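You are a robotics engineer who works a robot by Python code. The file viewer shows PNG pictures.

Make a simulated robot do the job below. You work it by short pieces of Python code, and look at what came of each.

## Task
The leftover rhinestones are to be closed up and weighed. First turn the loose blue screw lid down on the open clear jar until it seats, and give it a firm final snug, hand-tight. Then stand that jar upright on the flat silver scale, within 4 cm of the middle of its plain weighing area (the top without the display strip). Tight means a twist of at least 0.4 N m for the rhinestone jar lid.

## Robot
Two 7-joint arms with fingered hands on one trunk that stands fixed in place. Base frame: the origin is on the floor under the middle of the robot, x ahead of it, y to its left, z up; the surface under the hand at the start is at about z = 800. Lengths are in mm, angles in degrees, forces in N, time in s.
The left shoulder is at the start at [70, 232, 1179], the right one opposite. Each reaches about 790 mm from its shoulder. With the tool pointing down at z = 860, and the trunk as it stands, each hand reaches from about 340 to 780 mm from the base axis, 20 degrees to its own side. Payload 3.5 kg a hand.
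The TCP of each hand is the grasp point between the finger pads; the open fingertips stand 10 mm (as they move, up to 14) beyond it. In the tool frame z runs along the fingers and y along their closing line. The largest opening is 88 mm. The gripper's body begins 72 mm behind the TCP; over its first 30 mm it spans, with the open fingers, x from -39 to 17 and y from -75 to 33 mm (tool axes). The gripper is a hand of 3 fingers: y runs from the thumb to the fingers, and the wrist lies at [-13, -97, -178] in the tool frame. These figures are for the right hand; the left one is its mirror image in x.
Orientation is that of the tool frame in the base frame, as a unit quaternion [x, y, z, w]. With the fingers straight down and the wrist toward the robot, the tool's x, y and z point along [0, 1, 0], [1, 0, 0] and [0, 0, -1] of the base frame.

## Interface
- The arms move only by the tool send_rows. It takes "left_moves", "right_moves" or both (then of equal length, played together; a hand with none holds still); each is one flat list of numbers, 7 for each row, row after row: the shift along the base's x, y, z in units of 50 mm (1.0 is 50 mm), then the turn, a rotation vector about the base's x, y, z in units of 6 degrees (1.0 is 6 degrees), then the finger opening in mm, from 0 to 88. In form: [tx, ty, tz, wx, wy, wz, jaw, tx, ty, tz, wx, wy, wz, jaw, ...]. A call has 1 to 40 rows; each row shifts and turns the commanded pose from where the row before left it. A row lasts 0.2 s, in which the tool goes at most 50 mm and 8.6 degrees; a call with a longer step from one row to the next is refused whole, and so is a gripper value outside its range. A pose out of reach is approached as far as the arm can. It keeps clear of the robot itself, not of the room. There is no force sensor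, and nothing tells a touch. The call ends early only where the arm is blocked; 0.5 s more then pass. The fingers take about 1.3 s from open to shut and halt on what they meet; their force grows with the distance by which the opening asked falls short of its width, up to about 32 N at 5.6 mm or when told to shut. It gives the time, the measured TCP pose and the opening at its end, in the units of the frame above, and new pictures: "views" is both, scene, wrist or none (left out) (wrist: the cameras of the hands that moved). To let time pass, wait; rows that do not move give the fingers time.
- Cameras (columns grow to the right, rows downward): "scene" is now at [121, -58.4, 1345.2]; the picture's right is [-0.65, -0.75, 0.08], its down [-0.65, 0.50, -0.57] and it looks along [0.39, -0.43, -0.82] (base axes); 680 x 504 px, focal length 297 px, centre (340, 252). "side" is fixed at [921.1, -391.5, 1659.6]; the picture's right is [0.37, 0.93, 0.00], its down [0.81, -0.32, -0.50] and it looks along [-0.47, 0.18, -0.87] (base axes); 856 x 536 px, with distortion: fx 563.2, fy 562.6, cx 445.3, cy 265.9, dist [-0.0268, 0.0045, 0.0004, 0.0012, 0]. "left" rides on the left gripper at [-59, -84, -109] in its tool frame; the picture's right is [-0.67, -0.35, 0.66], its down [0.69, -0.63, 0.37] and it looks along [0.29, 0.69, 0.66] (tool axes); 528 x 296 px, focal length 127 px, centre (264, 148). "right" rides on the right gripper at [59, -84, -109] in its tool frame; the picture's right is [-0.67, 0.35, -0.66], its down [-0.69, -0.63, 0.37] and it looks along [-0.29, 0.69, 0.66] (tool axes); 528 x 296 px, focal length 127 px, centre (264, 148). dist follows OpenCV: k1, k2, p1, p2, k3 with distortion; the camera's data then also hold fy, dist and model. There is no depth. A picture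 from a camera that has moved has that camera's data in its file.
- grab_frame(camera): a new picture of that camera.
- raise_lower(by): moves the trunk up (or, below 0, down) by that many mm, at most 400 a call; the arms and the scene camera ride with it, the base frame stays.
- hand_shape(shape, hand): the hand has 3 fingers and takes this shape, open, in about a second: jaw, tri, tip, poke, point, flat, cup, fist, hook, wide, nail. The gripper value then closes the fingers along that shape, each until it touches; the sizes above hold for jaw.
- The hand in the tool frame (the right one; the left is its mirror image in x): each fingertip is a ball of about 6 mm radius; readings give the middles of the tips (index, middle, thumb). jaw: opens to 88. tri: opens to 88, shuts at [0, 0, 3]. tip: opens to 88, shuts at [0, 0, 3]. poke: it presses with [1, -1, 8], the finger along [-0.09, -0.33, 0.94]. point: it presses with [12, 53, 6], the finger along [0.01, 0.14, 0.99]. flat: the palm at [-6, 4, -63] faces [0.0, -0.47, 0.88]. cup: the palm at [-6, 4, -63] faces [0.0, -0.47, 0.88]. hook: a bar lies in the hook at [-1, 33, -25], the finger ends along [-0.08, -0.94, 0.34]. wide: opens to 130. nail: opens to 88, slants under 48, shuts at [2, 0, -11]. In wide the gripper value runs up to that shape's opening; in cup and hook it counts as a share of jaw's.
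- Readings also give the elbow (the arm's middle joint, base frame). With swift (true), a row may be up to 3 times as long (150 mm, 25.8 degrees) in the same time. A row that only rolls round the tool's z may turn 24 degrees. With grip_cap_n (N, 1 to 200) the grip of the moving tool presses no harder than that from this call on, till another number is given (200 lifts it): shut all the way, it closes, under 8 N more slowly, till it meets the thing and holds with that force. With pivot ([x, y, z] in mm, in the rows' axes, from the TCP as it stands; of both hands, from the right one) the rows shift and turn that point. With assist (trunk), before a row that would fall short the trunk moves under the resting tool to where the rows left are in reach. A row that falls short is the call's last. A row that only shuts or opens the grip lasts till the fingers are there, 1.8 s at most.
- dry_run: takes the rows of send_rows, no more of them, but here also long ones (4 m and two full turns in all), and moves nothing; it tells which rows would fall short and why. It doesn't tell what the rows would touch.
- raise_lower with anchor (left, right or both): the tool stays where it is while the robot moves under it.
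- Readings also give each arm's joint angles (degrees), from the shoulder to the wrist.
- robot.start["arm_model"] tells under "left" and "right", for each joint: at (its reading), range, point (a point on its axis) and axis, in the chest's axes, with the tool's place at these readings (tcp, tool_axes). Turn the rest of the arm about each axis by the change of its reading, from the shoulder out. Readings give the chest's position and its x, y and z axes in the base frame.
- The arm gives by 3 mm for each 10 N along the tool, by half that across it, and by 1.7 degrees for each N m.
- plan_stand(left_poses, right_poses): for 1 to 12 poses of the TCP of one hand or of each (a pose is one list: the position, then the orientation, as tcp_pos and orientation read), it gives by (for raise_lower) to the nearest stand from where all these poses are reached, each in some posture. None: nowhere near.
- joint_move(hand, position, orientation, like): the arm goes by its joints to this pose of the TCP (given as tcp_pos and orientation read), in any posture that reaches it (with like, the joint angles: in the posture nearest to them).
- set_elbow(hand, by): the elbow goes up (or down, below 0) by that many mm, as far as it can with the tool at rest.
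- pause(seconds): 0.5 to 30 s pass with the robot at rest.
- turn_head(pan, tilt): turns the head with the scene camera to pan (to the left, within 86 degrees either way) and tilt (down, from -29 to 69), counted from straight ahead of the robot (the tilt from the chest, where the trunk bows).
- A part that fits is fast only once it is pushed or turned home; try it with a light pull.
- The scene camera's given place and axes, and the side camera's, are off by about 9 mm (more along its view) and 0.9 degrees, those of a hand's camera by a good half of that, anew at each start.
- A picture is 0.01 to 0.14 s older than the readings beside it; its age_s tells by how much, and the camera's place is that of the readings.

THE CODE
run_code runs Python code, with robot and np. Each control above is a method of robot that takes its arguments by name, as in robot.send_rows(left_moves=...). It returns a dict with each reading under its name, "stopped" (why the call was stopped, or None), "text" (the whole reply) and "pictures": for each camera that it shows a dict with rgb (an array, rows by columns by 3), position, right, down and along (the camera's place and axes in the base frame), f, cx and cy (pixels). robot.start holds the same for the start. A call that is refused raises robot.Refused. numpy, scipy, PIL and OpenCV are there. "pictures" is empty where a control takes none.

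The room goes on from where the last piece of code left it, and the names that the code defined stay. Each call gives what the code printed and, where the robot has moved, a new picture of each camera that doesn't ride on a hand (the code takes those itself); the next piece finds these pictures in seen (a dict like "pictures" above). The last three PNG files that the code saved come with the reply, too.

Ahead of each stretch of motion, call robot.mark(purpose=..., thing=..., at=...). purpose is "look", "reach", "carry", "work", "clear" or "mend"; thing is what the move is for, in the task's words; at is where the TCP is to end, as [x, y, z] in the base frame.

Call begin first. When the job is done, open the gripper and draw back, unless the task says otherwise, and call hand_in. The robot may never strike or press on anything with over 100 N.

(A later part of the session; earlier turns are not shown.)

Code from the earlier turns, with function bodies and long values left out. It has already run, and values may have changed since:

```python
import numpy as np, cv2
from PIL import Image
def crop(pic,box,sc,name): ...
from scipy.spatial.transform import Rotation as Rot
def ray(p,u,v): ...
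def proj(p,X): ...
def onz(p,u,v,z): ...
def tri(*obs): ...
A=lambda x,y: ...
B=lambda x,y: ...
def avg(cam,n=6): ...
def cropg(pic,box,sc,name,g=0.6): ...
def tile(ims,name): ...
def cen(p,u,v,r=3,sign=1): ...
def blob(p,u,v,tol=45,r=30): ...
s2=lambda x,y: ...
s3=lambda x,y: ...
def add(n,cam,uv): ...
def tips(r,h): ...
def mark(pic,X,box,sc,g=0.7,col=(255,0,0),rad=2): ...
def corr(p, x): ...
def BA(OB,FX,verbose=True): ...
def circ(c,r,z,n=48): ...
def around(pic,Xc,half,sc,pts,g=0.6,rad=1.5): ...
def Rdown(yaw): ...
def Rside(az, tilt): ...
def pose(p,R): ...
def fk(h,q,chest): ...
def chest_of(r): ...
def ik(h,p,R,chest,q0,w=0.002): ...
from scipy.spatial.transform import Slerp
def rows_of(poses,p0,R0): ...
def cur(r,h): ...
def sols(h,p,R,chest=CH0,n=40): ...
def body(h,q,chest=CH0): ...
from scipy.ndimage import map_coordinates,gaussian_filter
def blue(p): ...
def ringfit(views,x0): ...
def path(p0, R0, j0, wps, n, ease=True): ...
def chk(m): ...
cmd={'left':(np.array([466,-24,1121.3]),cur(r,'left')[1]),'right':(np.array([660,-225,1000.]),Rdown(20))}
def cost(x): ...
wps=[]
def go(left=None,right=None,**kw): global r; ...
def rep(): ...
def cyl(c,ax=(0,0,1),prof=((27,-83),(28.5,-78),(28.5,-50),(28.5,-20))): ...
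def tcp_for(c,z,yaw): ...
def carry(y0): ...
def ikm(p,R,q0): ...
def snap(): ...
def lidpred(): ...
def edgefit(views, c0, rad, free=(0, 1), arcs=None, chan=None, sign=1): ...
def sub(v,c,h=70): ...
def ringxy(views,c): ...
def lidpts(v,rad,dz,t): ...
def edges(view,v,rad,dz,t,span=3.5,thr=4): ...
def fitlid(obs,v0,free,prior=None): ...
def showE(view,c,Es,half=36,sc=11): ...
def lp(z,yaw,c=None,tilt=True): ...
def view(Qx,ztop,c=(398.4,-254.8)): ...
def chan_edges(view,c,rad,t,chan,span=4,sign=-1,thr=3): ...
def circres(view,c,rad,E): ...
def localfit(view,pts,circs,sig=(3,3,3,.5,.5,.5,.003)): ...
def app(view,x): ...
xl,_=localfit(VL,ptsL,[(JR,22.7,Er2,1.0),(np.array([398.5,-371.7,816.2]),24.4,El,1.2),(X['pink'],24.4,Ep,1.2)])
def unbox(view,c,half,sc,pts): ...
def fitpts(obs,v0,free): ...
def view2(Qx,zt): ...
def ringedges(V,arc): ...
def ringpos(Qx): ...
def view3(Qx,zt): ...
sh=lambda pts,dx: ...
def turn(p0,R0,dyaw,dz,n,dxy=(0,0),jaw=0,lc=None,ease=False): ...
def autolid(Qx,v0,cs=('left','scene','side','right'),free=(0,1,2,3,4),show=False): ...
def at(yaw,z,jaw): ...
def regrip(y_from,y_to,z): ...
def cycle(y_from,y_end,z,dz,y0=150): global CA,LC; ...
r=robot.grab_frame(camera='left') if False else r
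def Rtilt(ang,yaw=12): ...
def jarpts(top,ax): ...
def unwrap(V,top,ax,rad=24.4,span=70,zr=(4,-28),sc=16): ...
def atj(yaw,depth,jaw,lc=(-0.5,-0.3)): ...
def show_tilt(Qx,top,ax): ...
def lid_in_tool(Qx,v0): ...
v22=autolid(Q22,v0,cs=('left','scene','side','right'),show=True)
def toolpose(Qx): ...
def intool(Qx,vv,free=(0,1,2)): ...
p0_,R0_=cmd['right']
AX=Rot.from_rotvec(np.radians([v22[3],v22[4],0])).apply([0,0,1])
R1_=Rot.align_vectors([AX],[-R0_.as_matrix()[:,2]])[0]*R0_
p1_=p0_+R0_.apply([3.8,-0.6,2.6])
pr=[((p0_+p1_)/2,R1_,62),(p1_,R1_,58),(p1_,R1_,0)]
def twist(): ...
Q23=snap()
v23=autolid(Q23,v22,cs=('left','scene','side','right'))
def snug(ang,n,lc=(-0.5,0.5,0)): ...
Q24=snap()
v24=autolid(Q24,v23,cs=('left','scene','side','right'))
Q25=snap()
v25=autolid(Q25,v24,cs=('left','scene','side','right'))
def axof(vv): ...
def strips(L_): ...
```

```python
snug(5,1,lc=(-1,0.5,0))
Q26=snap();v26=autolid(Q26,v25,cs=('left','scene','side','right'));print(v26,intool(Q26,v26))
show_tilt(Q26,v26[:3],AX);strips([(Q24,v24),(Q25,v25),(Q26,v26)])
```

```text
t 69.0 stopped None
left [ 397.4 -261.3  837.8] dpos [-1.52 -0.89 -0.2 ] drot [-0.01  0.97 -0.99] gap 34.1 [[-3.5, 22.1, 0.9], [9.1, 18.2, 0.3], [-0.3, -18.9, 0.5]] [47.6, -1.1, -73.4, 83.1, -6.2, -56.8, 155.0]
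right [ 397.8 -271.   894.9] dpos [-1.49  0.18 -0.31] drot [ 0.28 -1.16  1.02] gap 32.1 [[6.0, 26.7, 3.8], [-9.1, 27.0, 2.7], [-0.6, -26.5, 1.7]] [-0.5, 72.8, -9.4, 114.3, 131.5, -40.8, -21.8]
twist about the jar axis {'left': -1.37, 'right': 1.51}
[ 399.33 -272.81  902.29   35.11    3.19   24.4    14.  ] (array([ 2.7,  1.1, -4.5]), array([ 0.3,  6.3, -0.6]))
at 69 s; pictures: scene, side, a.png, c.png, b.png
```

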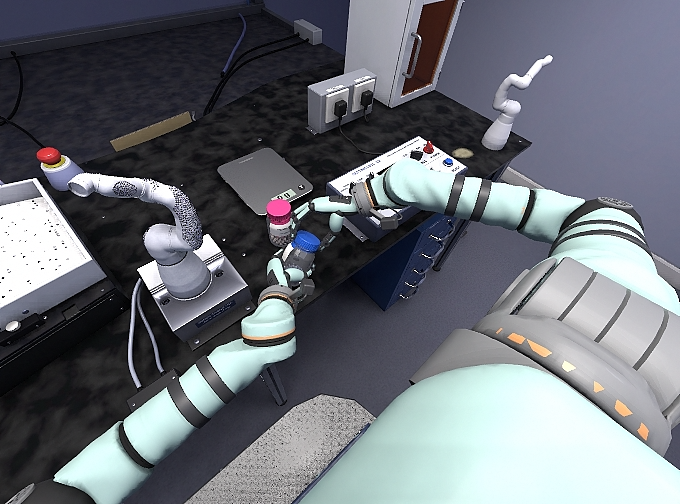

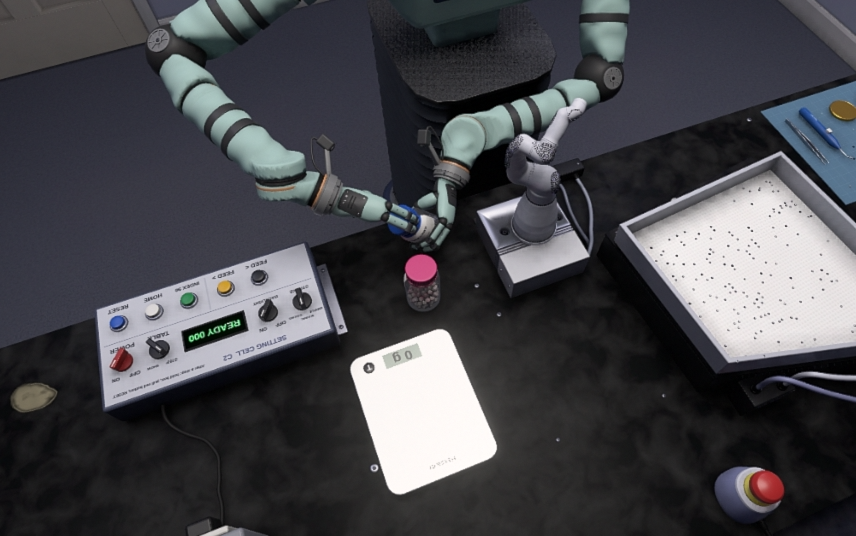

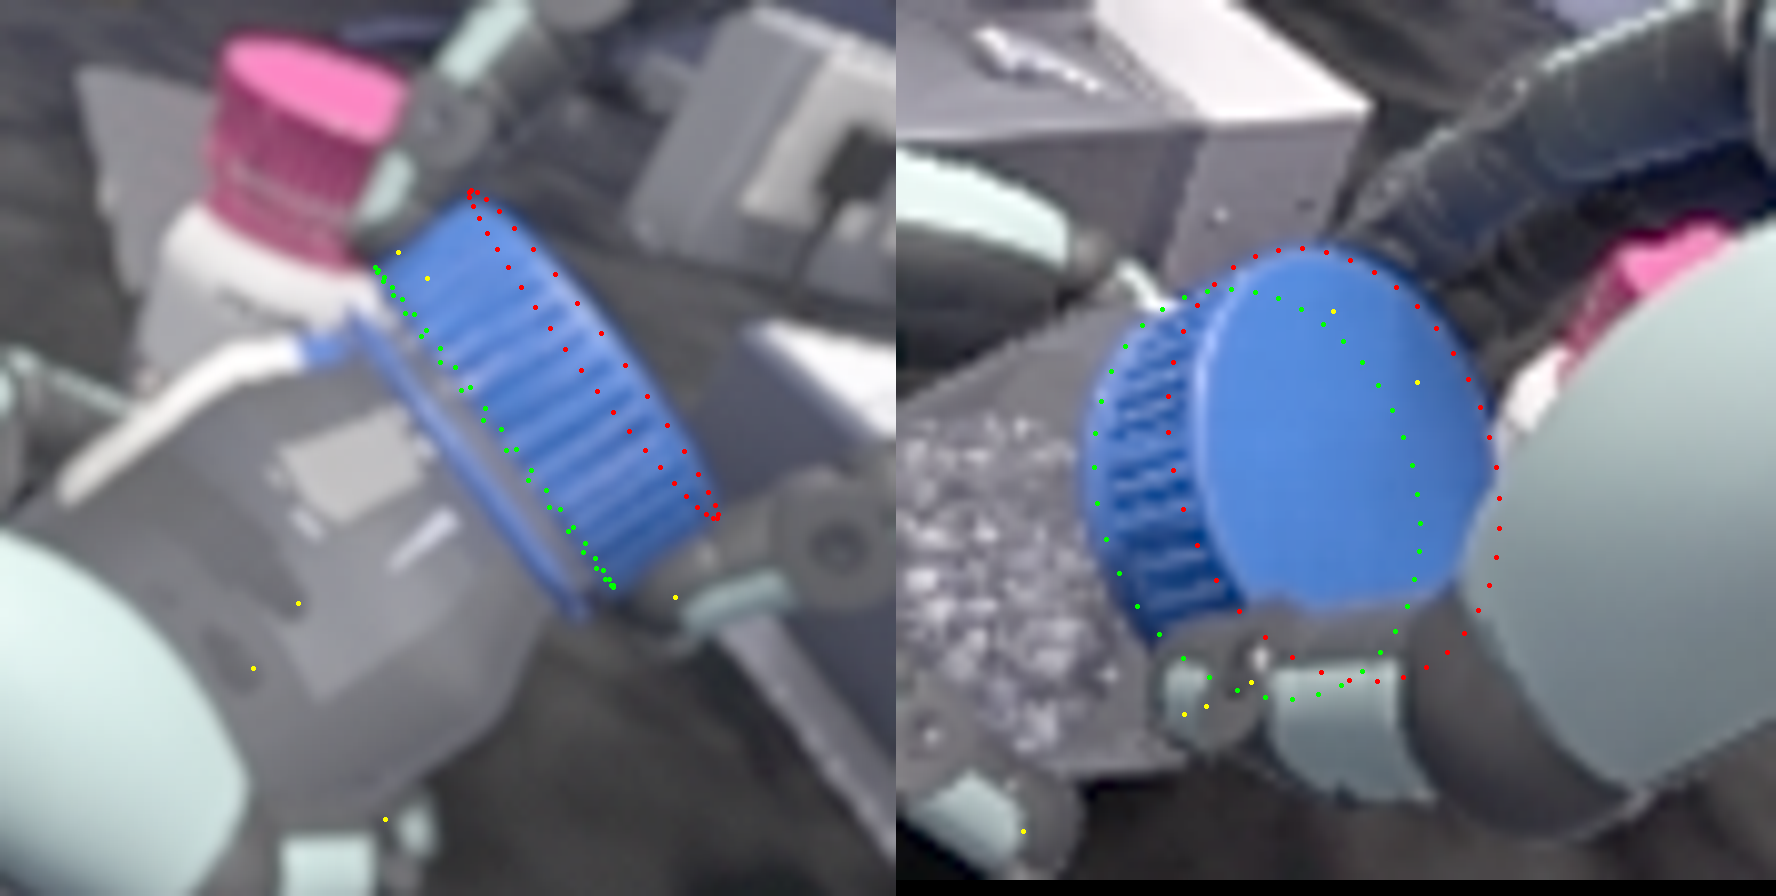

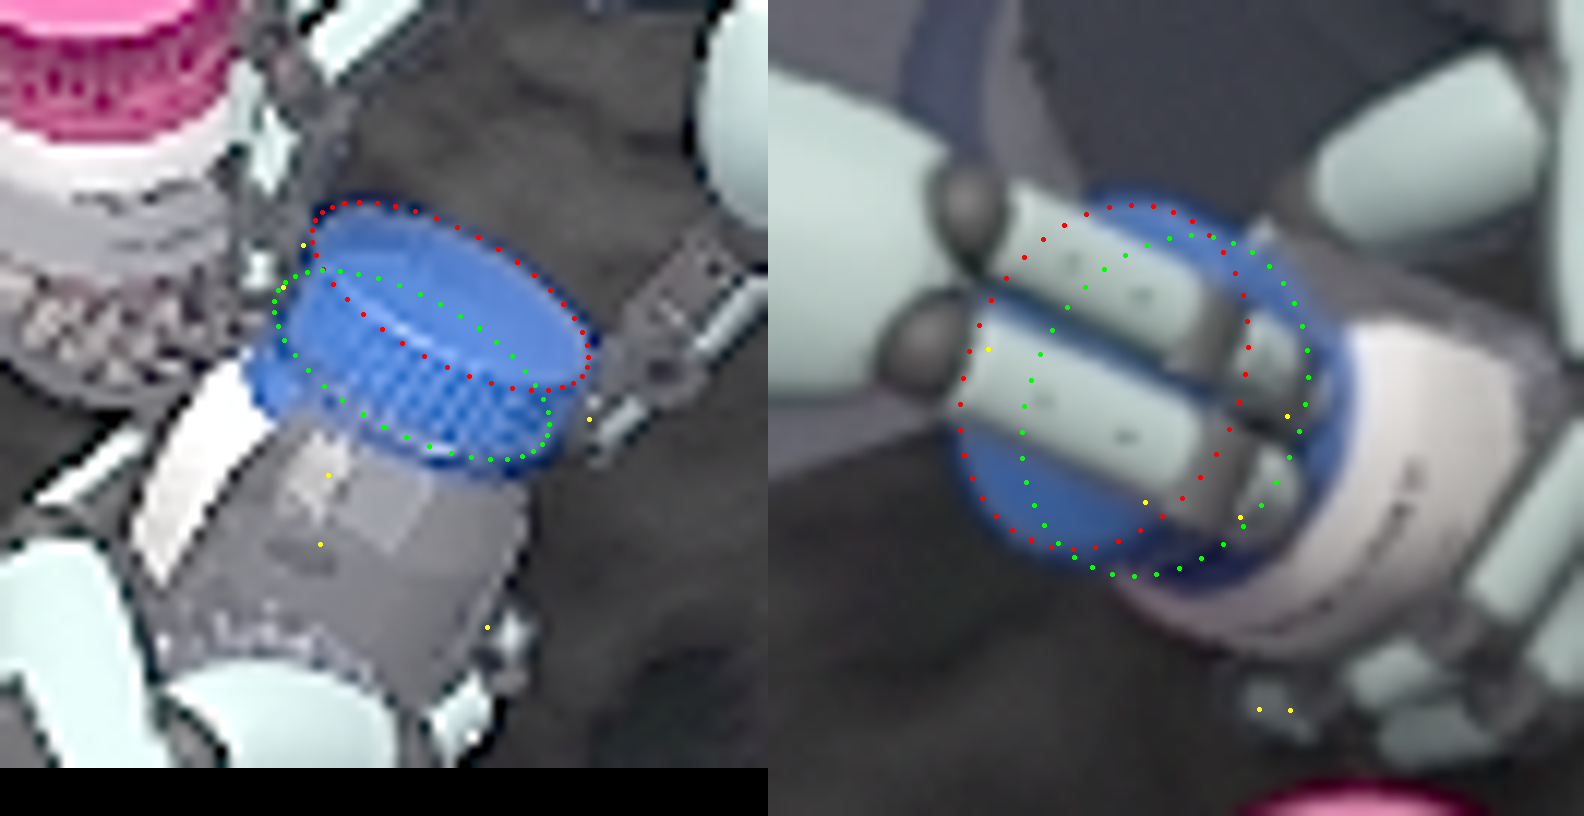

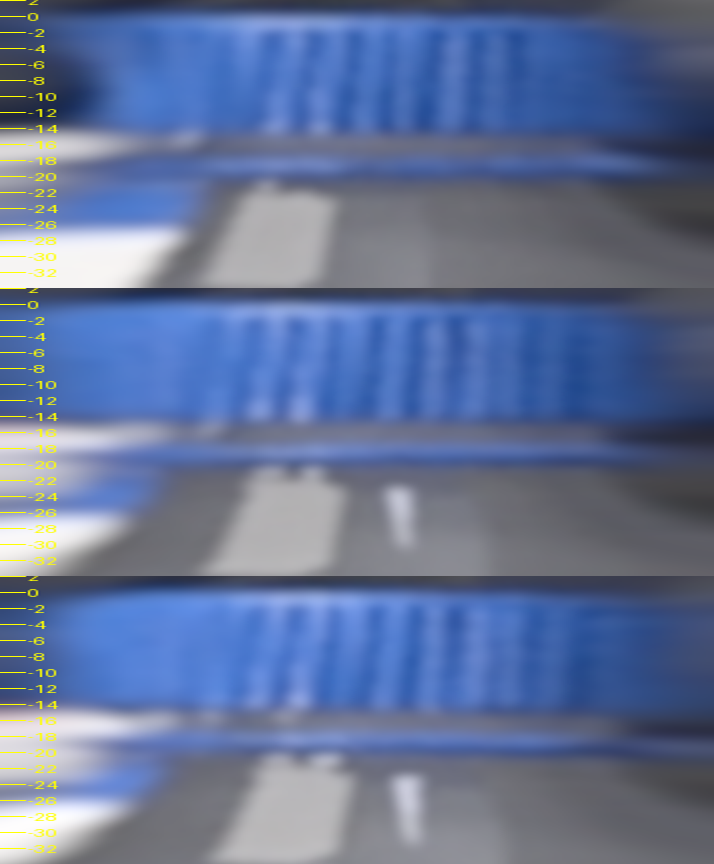

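```python
p0_,R0_=cmd['right'];ax0=-R0_.as_matrix()[:,2]
Rup=Rot.align_vectors([[0,0,1]],[ax0])[0]*R0_;yv=Rup.as_matrix()[:,1];yaw0=np.degrees(np.arctan2(yv[1],yv[0]));print('yaw',yaw0)
su=Slerp([0,1],Rot.concatenate([R0_,Rdown(yaw0+4)]))
SC=np.array([699.5,-342.]);RS=Rdown(8)
pr=[(p0_,R0_,0)]+path(p0_,R0_,0,[(p0_+ax0*22,su(.06),0),(p0_+[2,-32,55],su(.45),0),([425,-328,1000],su(1),0),([500,-340,1014],Rdown(30),0),([620,-342,1000],Rdown(15),0),([690,-342,965],RS,0),([*SC,932],RS,0)],26)
pL,RLc=cmd['left']
pl=[(pL,RLc,88)]*9+path(pL,RLc,88,[([381,-250,875],wps[-2][1],88),([355,-232,915],wps[-3][1],88),([332,-200,955],wps[-4][1],88)],10)
pl+=[pl[-1]]*(len(pr)-len(pl))
mr=rows_of(pr,*cmd['right']);ml=rows_of(pl,*cmd['left']);t=robot.dry_run(left_moves=ml,right_moves=mr)['text'];print(chk(mr),chk(ml),t)
for (p_,R_,_),(q_,Rq,_) in zip(pr,pl): print(p_.round(0),'foot',(p_+R_.apply([0,0,97])).round(0),'left',q_.round(0))
```

```text
yaw 35.09879994423296
(27, np.float64(25.7), np.float64(3.8)) (27, np.float64(19.3), np.float64(3.2)) every row is in reach
left fingertips at the last pose, as now bent (base frame): [[353.0, -206.0, 958.0], [350.0, -196.0, 949.0], [313.0, -197.0, 957.0]]
right fingertips at the last pose, as now bent (base frame): [[726.0, -333.0, 928.0], [728.0, -348.0, 928.0], [674.0, -347.0, 930.0]]
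[ 399. -271.  895.] foot [ 398. -216.  816.] left [ 399. -260.  838.]
[ 399. -276.  902.] foot [ 398. -222.  822.] left [ 399. -260.  838.]
[ 400. -285.  916.] foot [ 398. -234.  834.] left [ 399. -260.  838.]
[ 400. -292.  927.] foot [ 398. -246.  842.] left [ 399. -260.  838.]
[ 400. -297.  937.] foot [ 399. -256.  849.] left [ 399. -260.  838.]
[ 401. -301.  946.] foot [ 399. -266.  855.] left [ 399. -260.  838.]
[ 402. -306.  956.] foot [ 401. -278.  863.] left [ 399. -260.  838.]
[ 405. -311.  967.] foot [ 403. -289.  873.] left [ 399. -260.  838.]
[ 409. -316.  978.] foot [ 408. -300.  882.] left [ 399. -260.  838.]
[ 414. -321.  988.] foot [ 414. -311.  892.] left [ 396. -259.  844.]
[ 421. -326.  997.] foot [ 421. -322.  900.] left [ 390. -255.  858.]
[ 430. -330. 1003.] foot [ 430. -330.  906.] left [ 381. -250.  874.]
[ 449. -334. 1008.] foot [ 449. -334.  911.] left [ 372. -244.  890.]
[ 475. -338. 1012.] foot [ 475. -338.  915.] left [ 362. -238.  905.]
[ 499. -340. 1014.] foot [ 499. -340.  917.] left [ 352. -230.  919.]
[ 521. -341. 1013.] foot [ 521. -341.  916.] left [ 344. -220.  933.]
[ 543. -341. 1012.] foot [ 543. -341.  915.] left [ 337. -210.  945.]
[ 565. -342. 1009.] foot [ 565. -342.  912.] left [ 333. -203.  952.]
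[ 587. -342. 1006.] foot [ 587. -342.  909.] left [ 332. -200.  955.]
[ 609. -342. 1002.] foot [ 609. -342.  905.] left [ 332. -200.  955.]
[ 630. -342.  998.] foot [ 630. -342.  901.] left [ 332. -200.  955.]
[ 653. -342.  990.] foot [ 653. -342.  893.] left [ 332. -200.  955.]
[ 675. -342.  979.] foot [ 675. -342.  882.] left [ 332. -200.  955.]
[ 689. -342.  966.] foot [ 689. -342.  869.] left [ 332. -200.  955.]
[ 696. -342.  950.] foot [ 696. -342.  853.] left [ 332. -200.  955.]
[ 699. -342.  937.] foot [ 699. -342.  840.] left [ 332. -200.  955.]
[ 699. -342.  932.] foot [ 699. -342.  835.] left [ 332. -200.  955.]
at 69 s; pictures: scene, side
```

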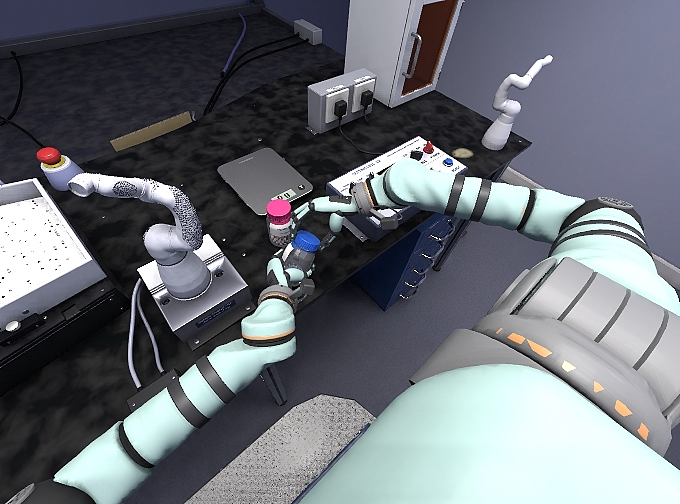

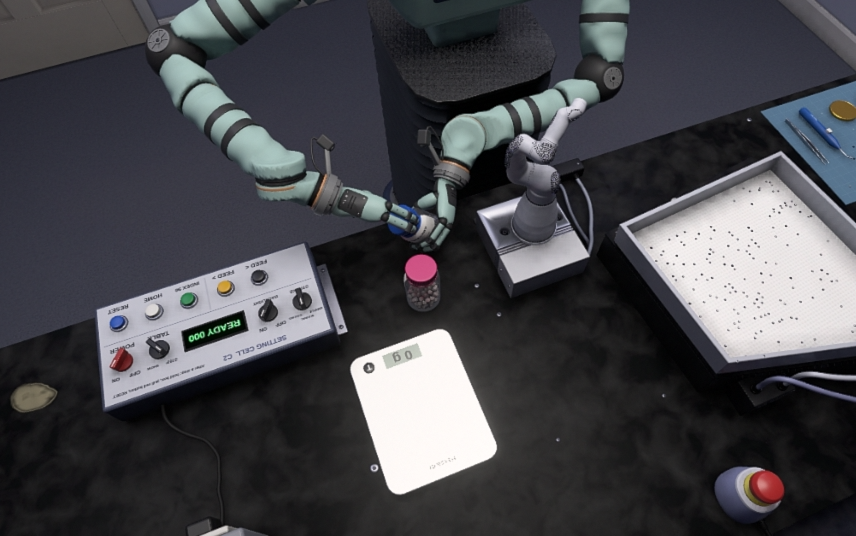

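```python
robot.mark(purpose='clear',thing='closed jar (left hand lets go)',at=[float(v) for v in pL])
go(left=[(pL,RLc,88)]);twist()
Q27=snap();v27=autolid(Q27,v26,cs=('left','scene','side','right'));print(v27,intool(Q27,v27))
show_tilt(Q27,v27[:3],axof(v27))
```

```text
t 70.9 stopped None
left [ 397.6 -261.4  838.4] dpos [-1.32 -0.99  0.4 ] drot [ 0.27 -0.02  0.02] gap 87.8 [[-5.6, 49.6, 1.8], [9.3, 49.7, 2.7], [-0.2, -50.2, 1.3]] [46.9, -1.5, -73.2, 83.1, -7.8, -58.0, 155.7]
right [ 398.9 -272.9  894.2] dpos [-0.39 -1.72 -1.01] drot [-0.04 -0.11 -0.09] gap 33.8 [[5.2, 27.4, 2.8], [-9.8, 26.3, 2.2], [0.6, -25.6, 2.1]] [-0.4, 73.6, -10.1, 114.5, 130.8, -39.7, -20.3]
twist about the jar axis {'left': 0.03, 'right': -0.01}
[ 398.73 -273.94  900.56   30.73    1.28   24.4    14.  ] (array([ 3.3,  0.5, -6.5]), array([ 1.9,  1.8, -4.8]))
at 72 s; pictures: scene, side, a.png, c.png
```

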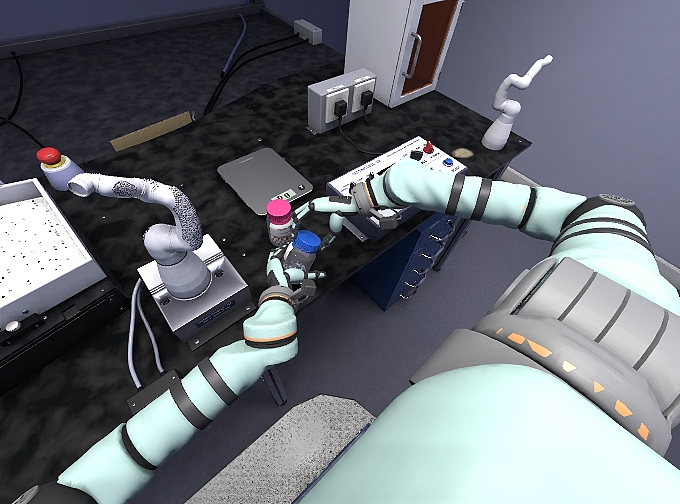

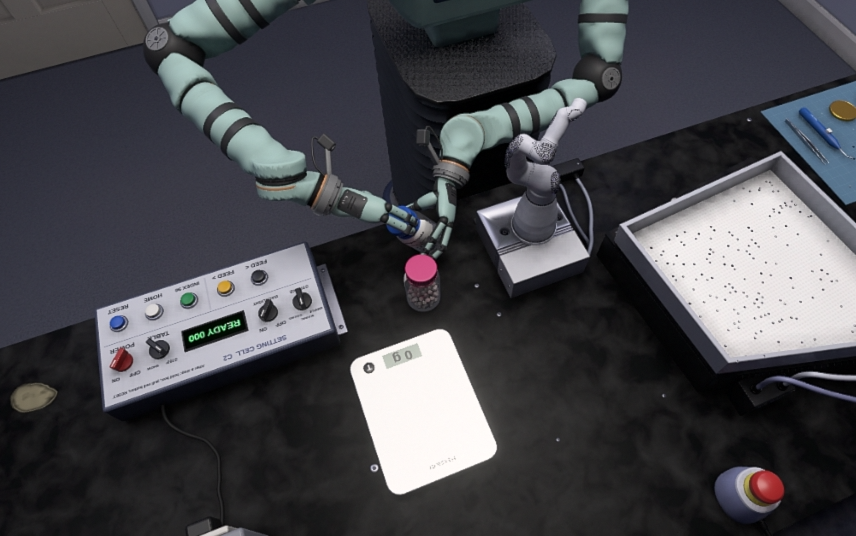

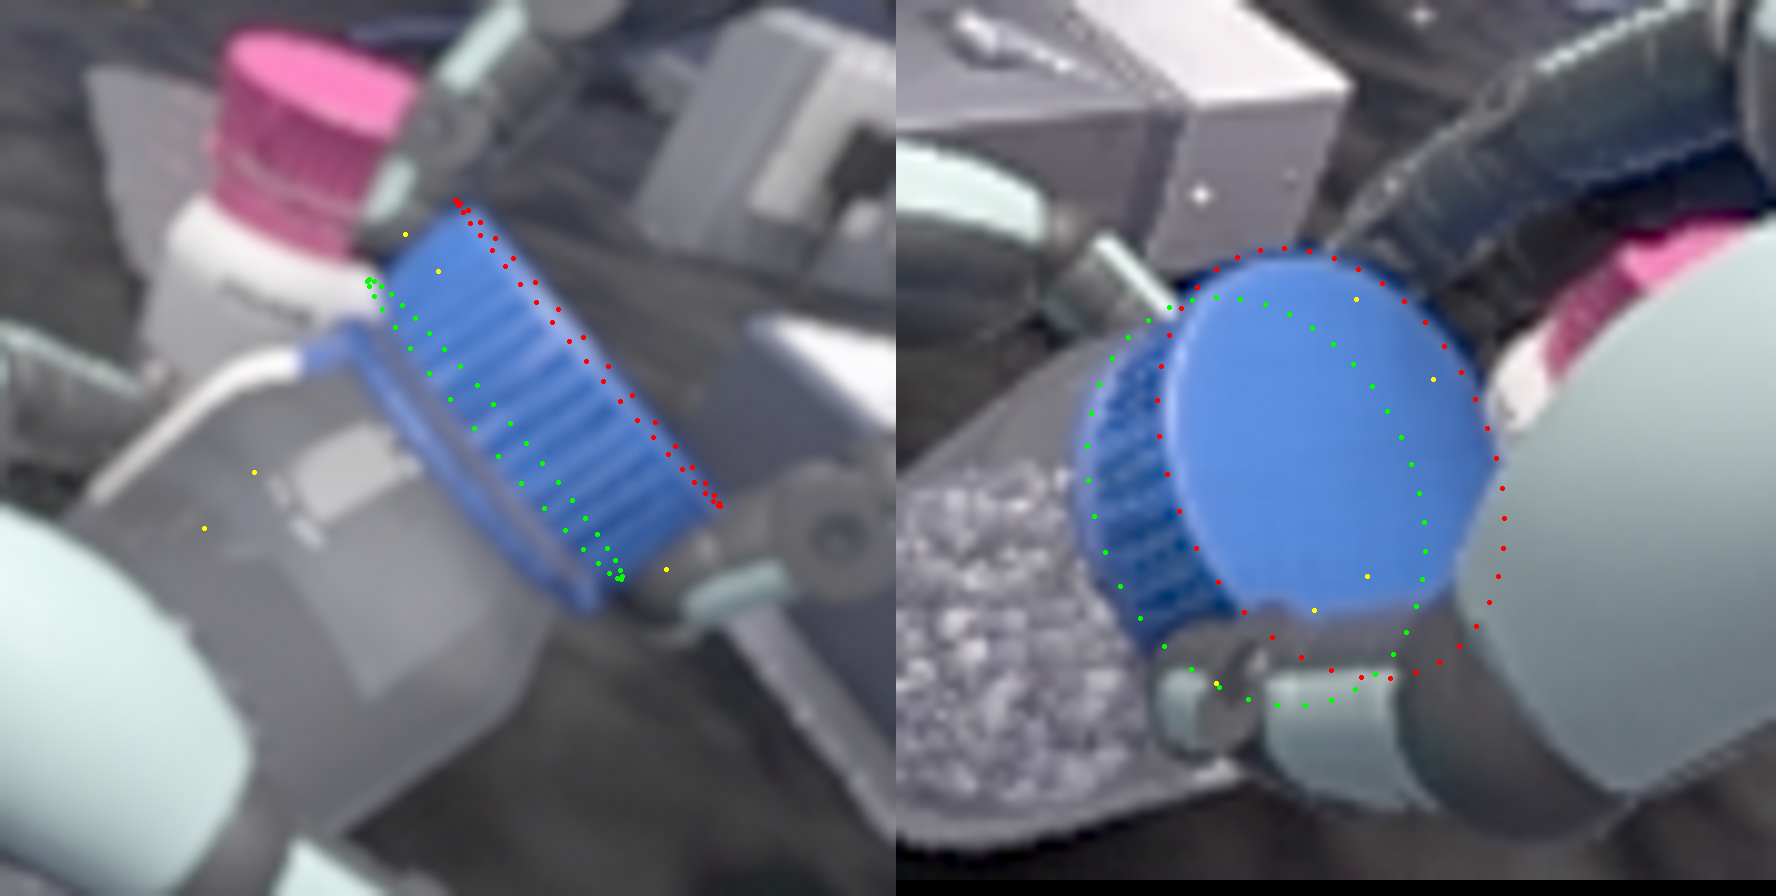

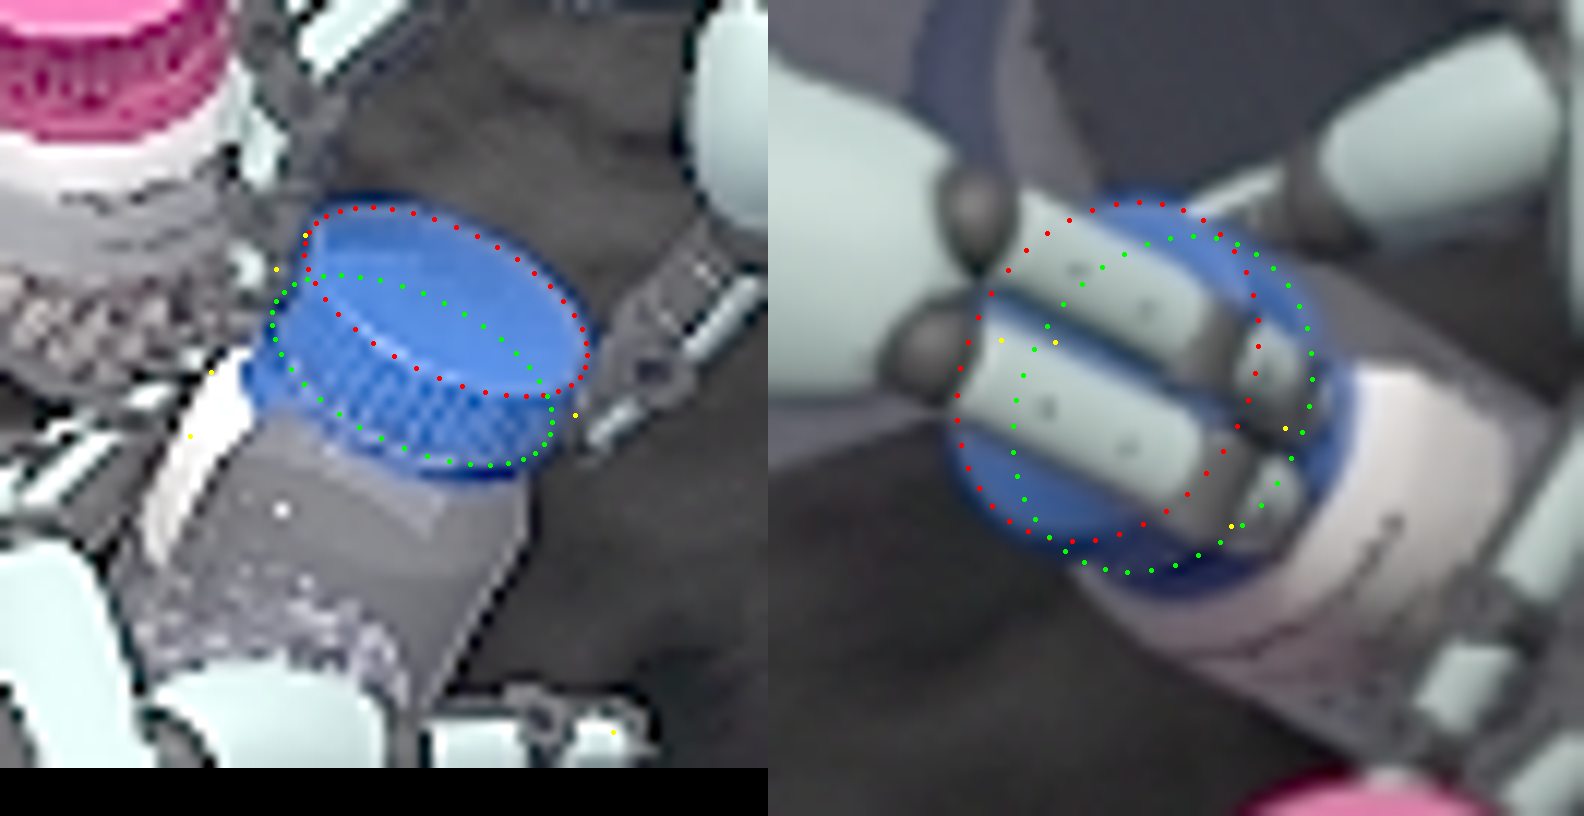

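```python
robot.mark(purpose='carry',thing='closed rhinestone jar to the scale',at=[699.5,-342,918])
go(pl[1:],pr[1:])
Q28=snap();p,R=cur(r,'right');top=p+R.apply([1,0.5,-6]);pj=jarpts(top,[0,0,1]);pj=[pj[0],pj[3],pj[5],circ(top,27,820.7)]
c3=top-[0,0,50]
tile([around(Q28['right'],c3,70,6,pj,g=.6,rad=2),around(Q28['left'],c3,35,12,pj,g=.6,rad=2)],'a.png')
tile([around(Q28['scene'],c3,40,10,pj,g=.6,rad=2),around(Q28['side'],c3,50,8,pj,g=1,rad=2)],'c.png')
```

```text
t 77.3 stopped None
left [ 331.2 -201.   956.6] dpos [-0.8 -1.   1.6] drot [-0.14  0.06  0.1 ] gap 87.8 [[-5.6, 49.6, 1.8], [9.3, 49.7, 2.7], [-0.2, -50.2, 1.3]] [59.4, 10.2, -65.1, 117.2, 42.2, -89.4, 137.0]
right [ 698.6 -343.1  930. ] dpos [-0.9 -1.1 -2. ] drot [0.16 0.01 0.11] gap 33.9 [[5.2, 27.4, 2.8], [-8.4, 26.6, 3.9], [1.0, -27.9, 2.3]] [67.6, 49.1, -40.3, 52.9, 83.9, -68.3, 22.2]
at 78 s; pictures: scene, side, a.png, c.png
```

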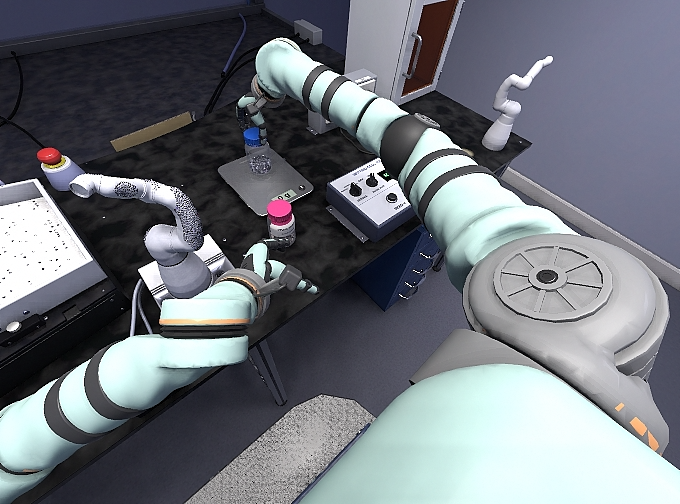

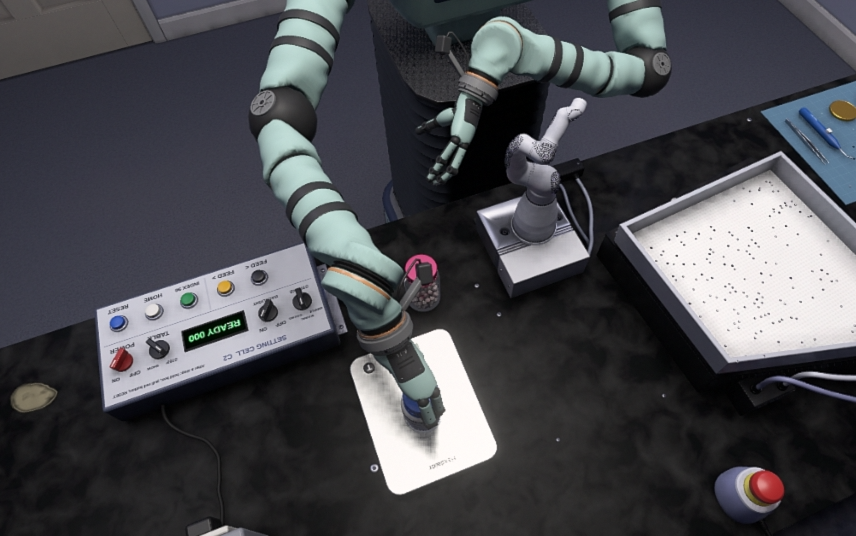

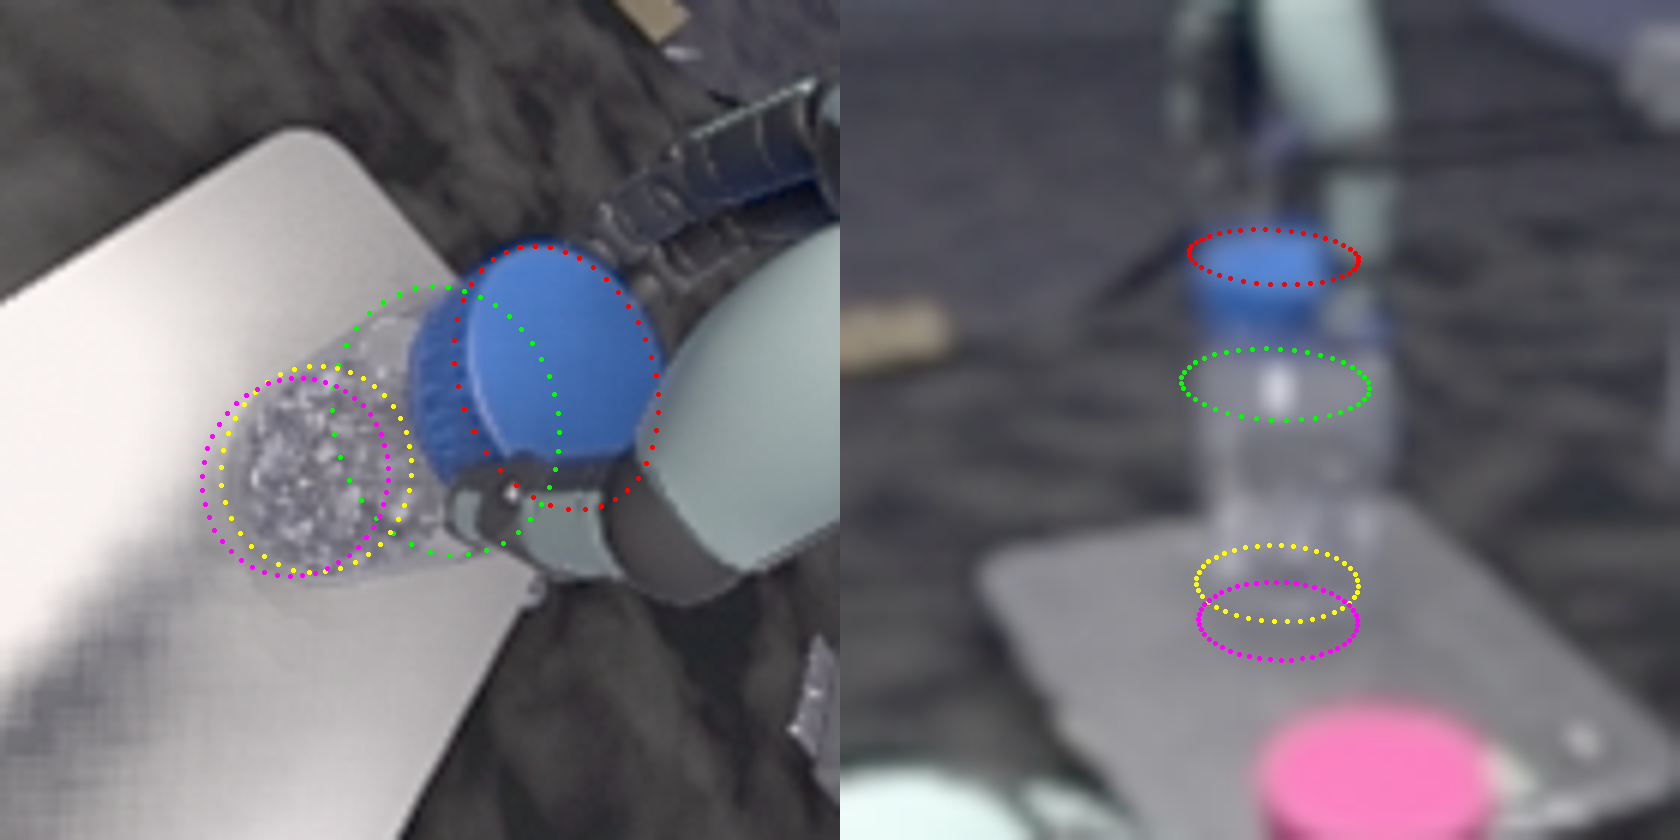

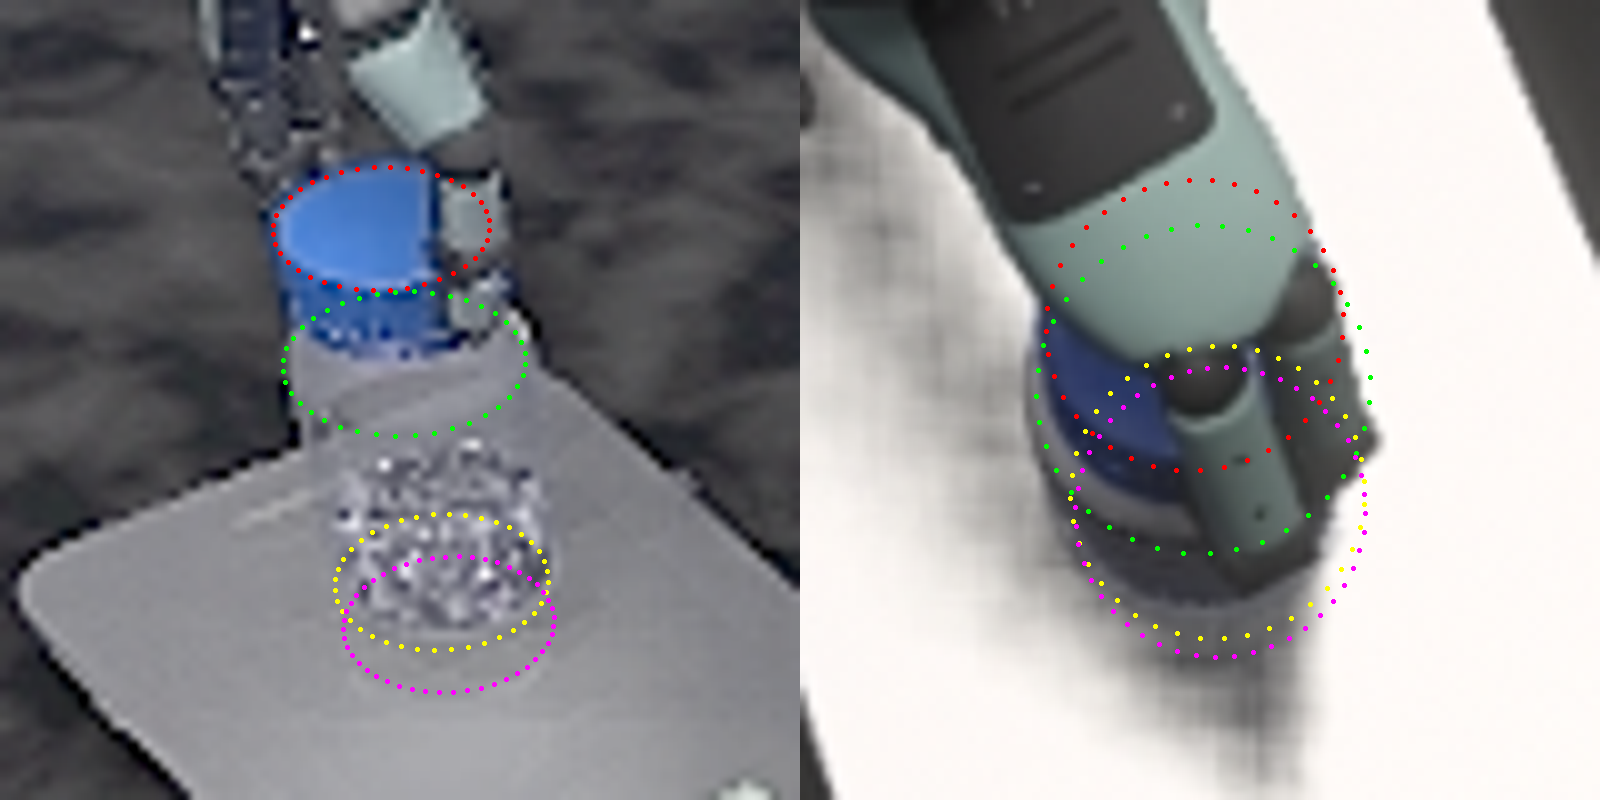

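```python
pr=[([*SC,z],RS,0) for z in [927,922.5,919.5,917.3]]
robot.mark(purpose='carry',thing='closed rhinestone jar to the scale',at=[699.5,-342,917.3])
go(right=pr)
Q29=snap()
def disp(Qx,c,name=None):
    V=Qx[c];ys=np.arange(-290,-410,-.25);xs=np.arange(620,565,-.25)
    P=np.stack(np.broadcast_arrays(xs[:,None],ys[None,:],820.7),2).reshape(-1,3);uv=proj(V,P)
    return Image.fromarray(np.stack([map_coordinates(V['rgb'][...,k].astype(float),[uv[:,1],uv[:,0]],order=3) for k in range(3)],1).reshape(len(xs),len(ys),3).clip(0,255).astype(np.uint8))
tile([disp(Q29,'scene'),disp(Q29,'right')],'a.png')
```

```text
t 79.2 stopped None
left [ 331.2 -201.   956.6] dpos [-0.8 -1.   1.6] drot [-0.14  0.06  0.1 ] gap 87.8 [[-5.6, 49.6, 1.8], [9.3, 49.7, 2.7], [-0.2, -50.2, 1.3]] [59.4, 10.2, -65.1, 117.2, 42.2, -89.4, 137.0]
right [ 700.6 -343.   914.9] dpos [ 1.1 -1.  -2.4] drot [0.16 0.01 0.11] gap 33.9 [[5.2, 27.4, 2.8], [-8.4, 26.6, 3.9], [1.0, -27.9, 2.3]] [66.8, 47.9, -40.4, 51.5, 82.8, -66.3, 20.9]
at 79 s; pictures: scene, side, a.png
```

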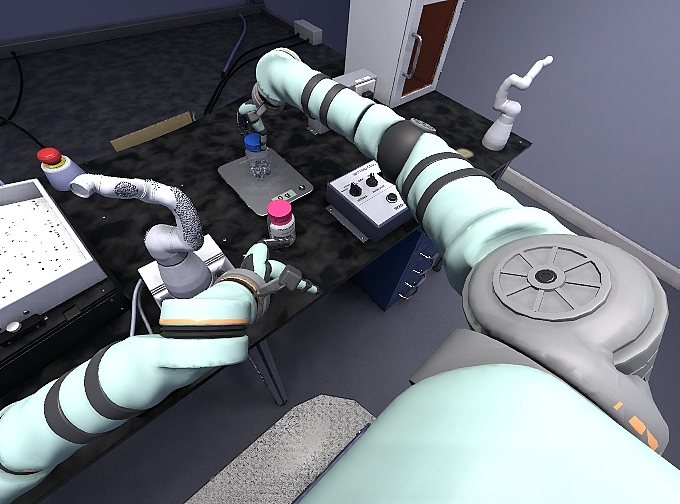

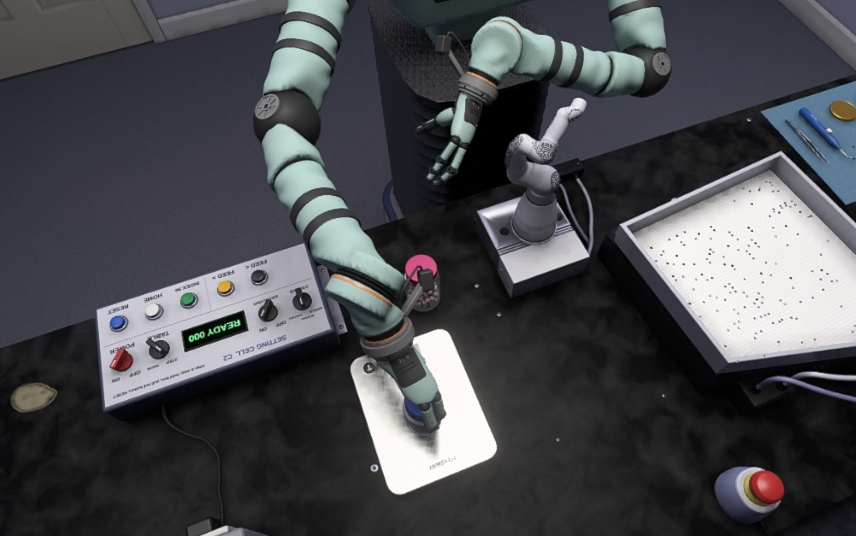

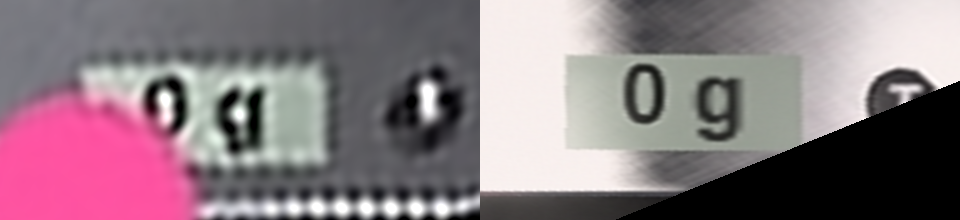

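```python
pr=[([*SC,z],RS,0) for z in [915.6,914.2]]
robot.mark(purpose='carry',thing='closed rhinestone jar to the scale',at=[699.5,-342,914.2])
go(right=pr)
Q30=snap();tile([disp(Q30,'scene'),disp(Q30,'right')],'a.png')
p,R=cur(r,'right');top=p+R.apply([1,0.5,-6]);pj=jarpts(top,[0,0,1]);pj=[pj[0],pj[3],pj[5],circ(top,27,820.7)];c3=top-[0,0,50]
tile([around(Q30['scene'],c3,34,12,pj,g=.6,rad=2),around(Q30['right'],c3,60,7,pj,g=.8,rad=2)],'c.png')
print(autolid(Q30,np.r_[top,.1,.1,24.4,14],cs=('scene','side','right'),free=(0,1,2)))
```

```text
t 79.9 stopped None
left [ 331.1 -201.   956.7] dpos [-0.9 -1.   1.7] drot [-0.14  0.06  0.1 ] gap 87.8 [[-5.6, 49.6, 1.8], [9.3, 49.7, 2.7], [-0.2, -50.2, 1.3]] [59.4, 10.2, -65.1, 117.2, 42.2, -89.4, 137.0]
right [ 701.6 -341.5  914. ] dpos [ 2.1  0.5 -0.2] drot [0.16 0.01 0.11] gap 33.8 [[5.2, 27.4, 2.8], [-8.4, 26.6, 3.9], [1.0, -27.9, 2.3]] [66.7, 47.7, -40.4, 51.1, 82.7, -65.9, 20.6]
[ 699.19 -341.01  919.83    0.1     0.1    24.4    14.  ]
at 80 s; pictures: scene, side, a.png, c.png
```

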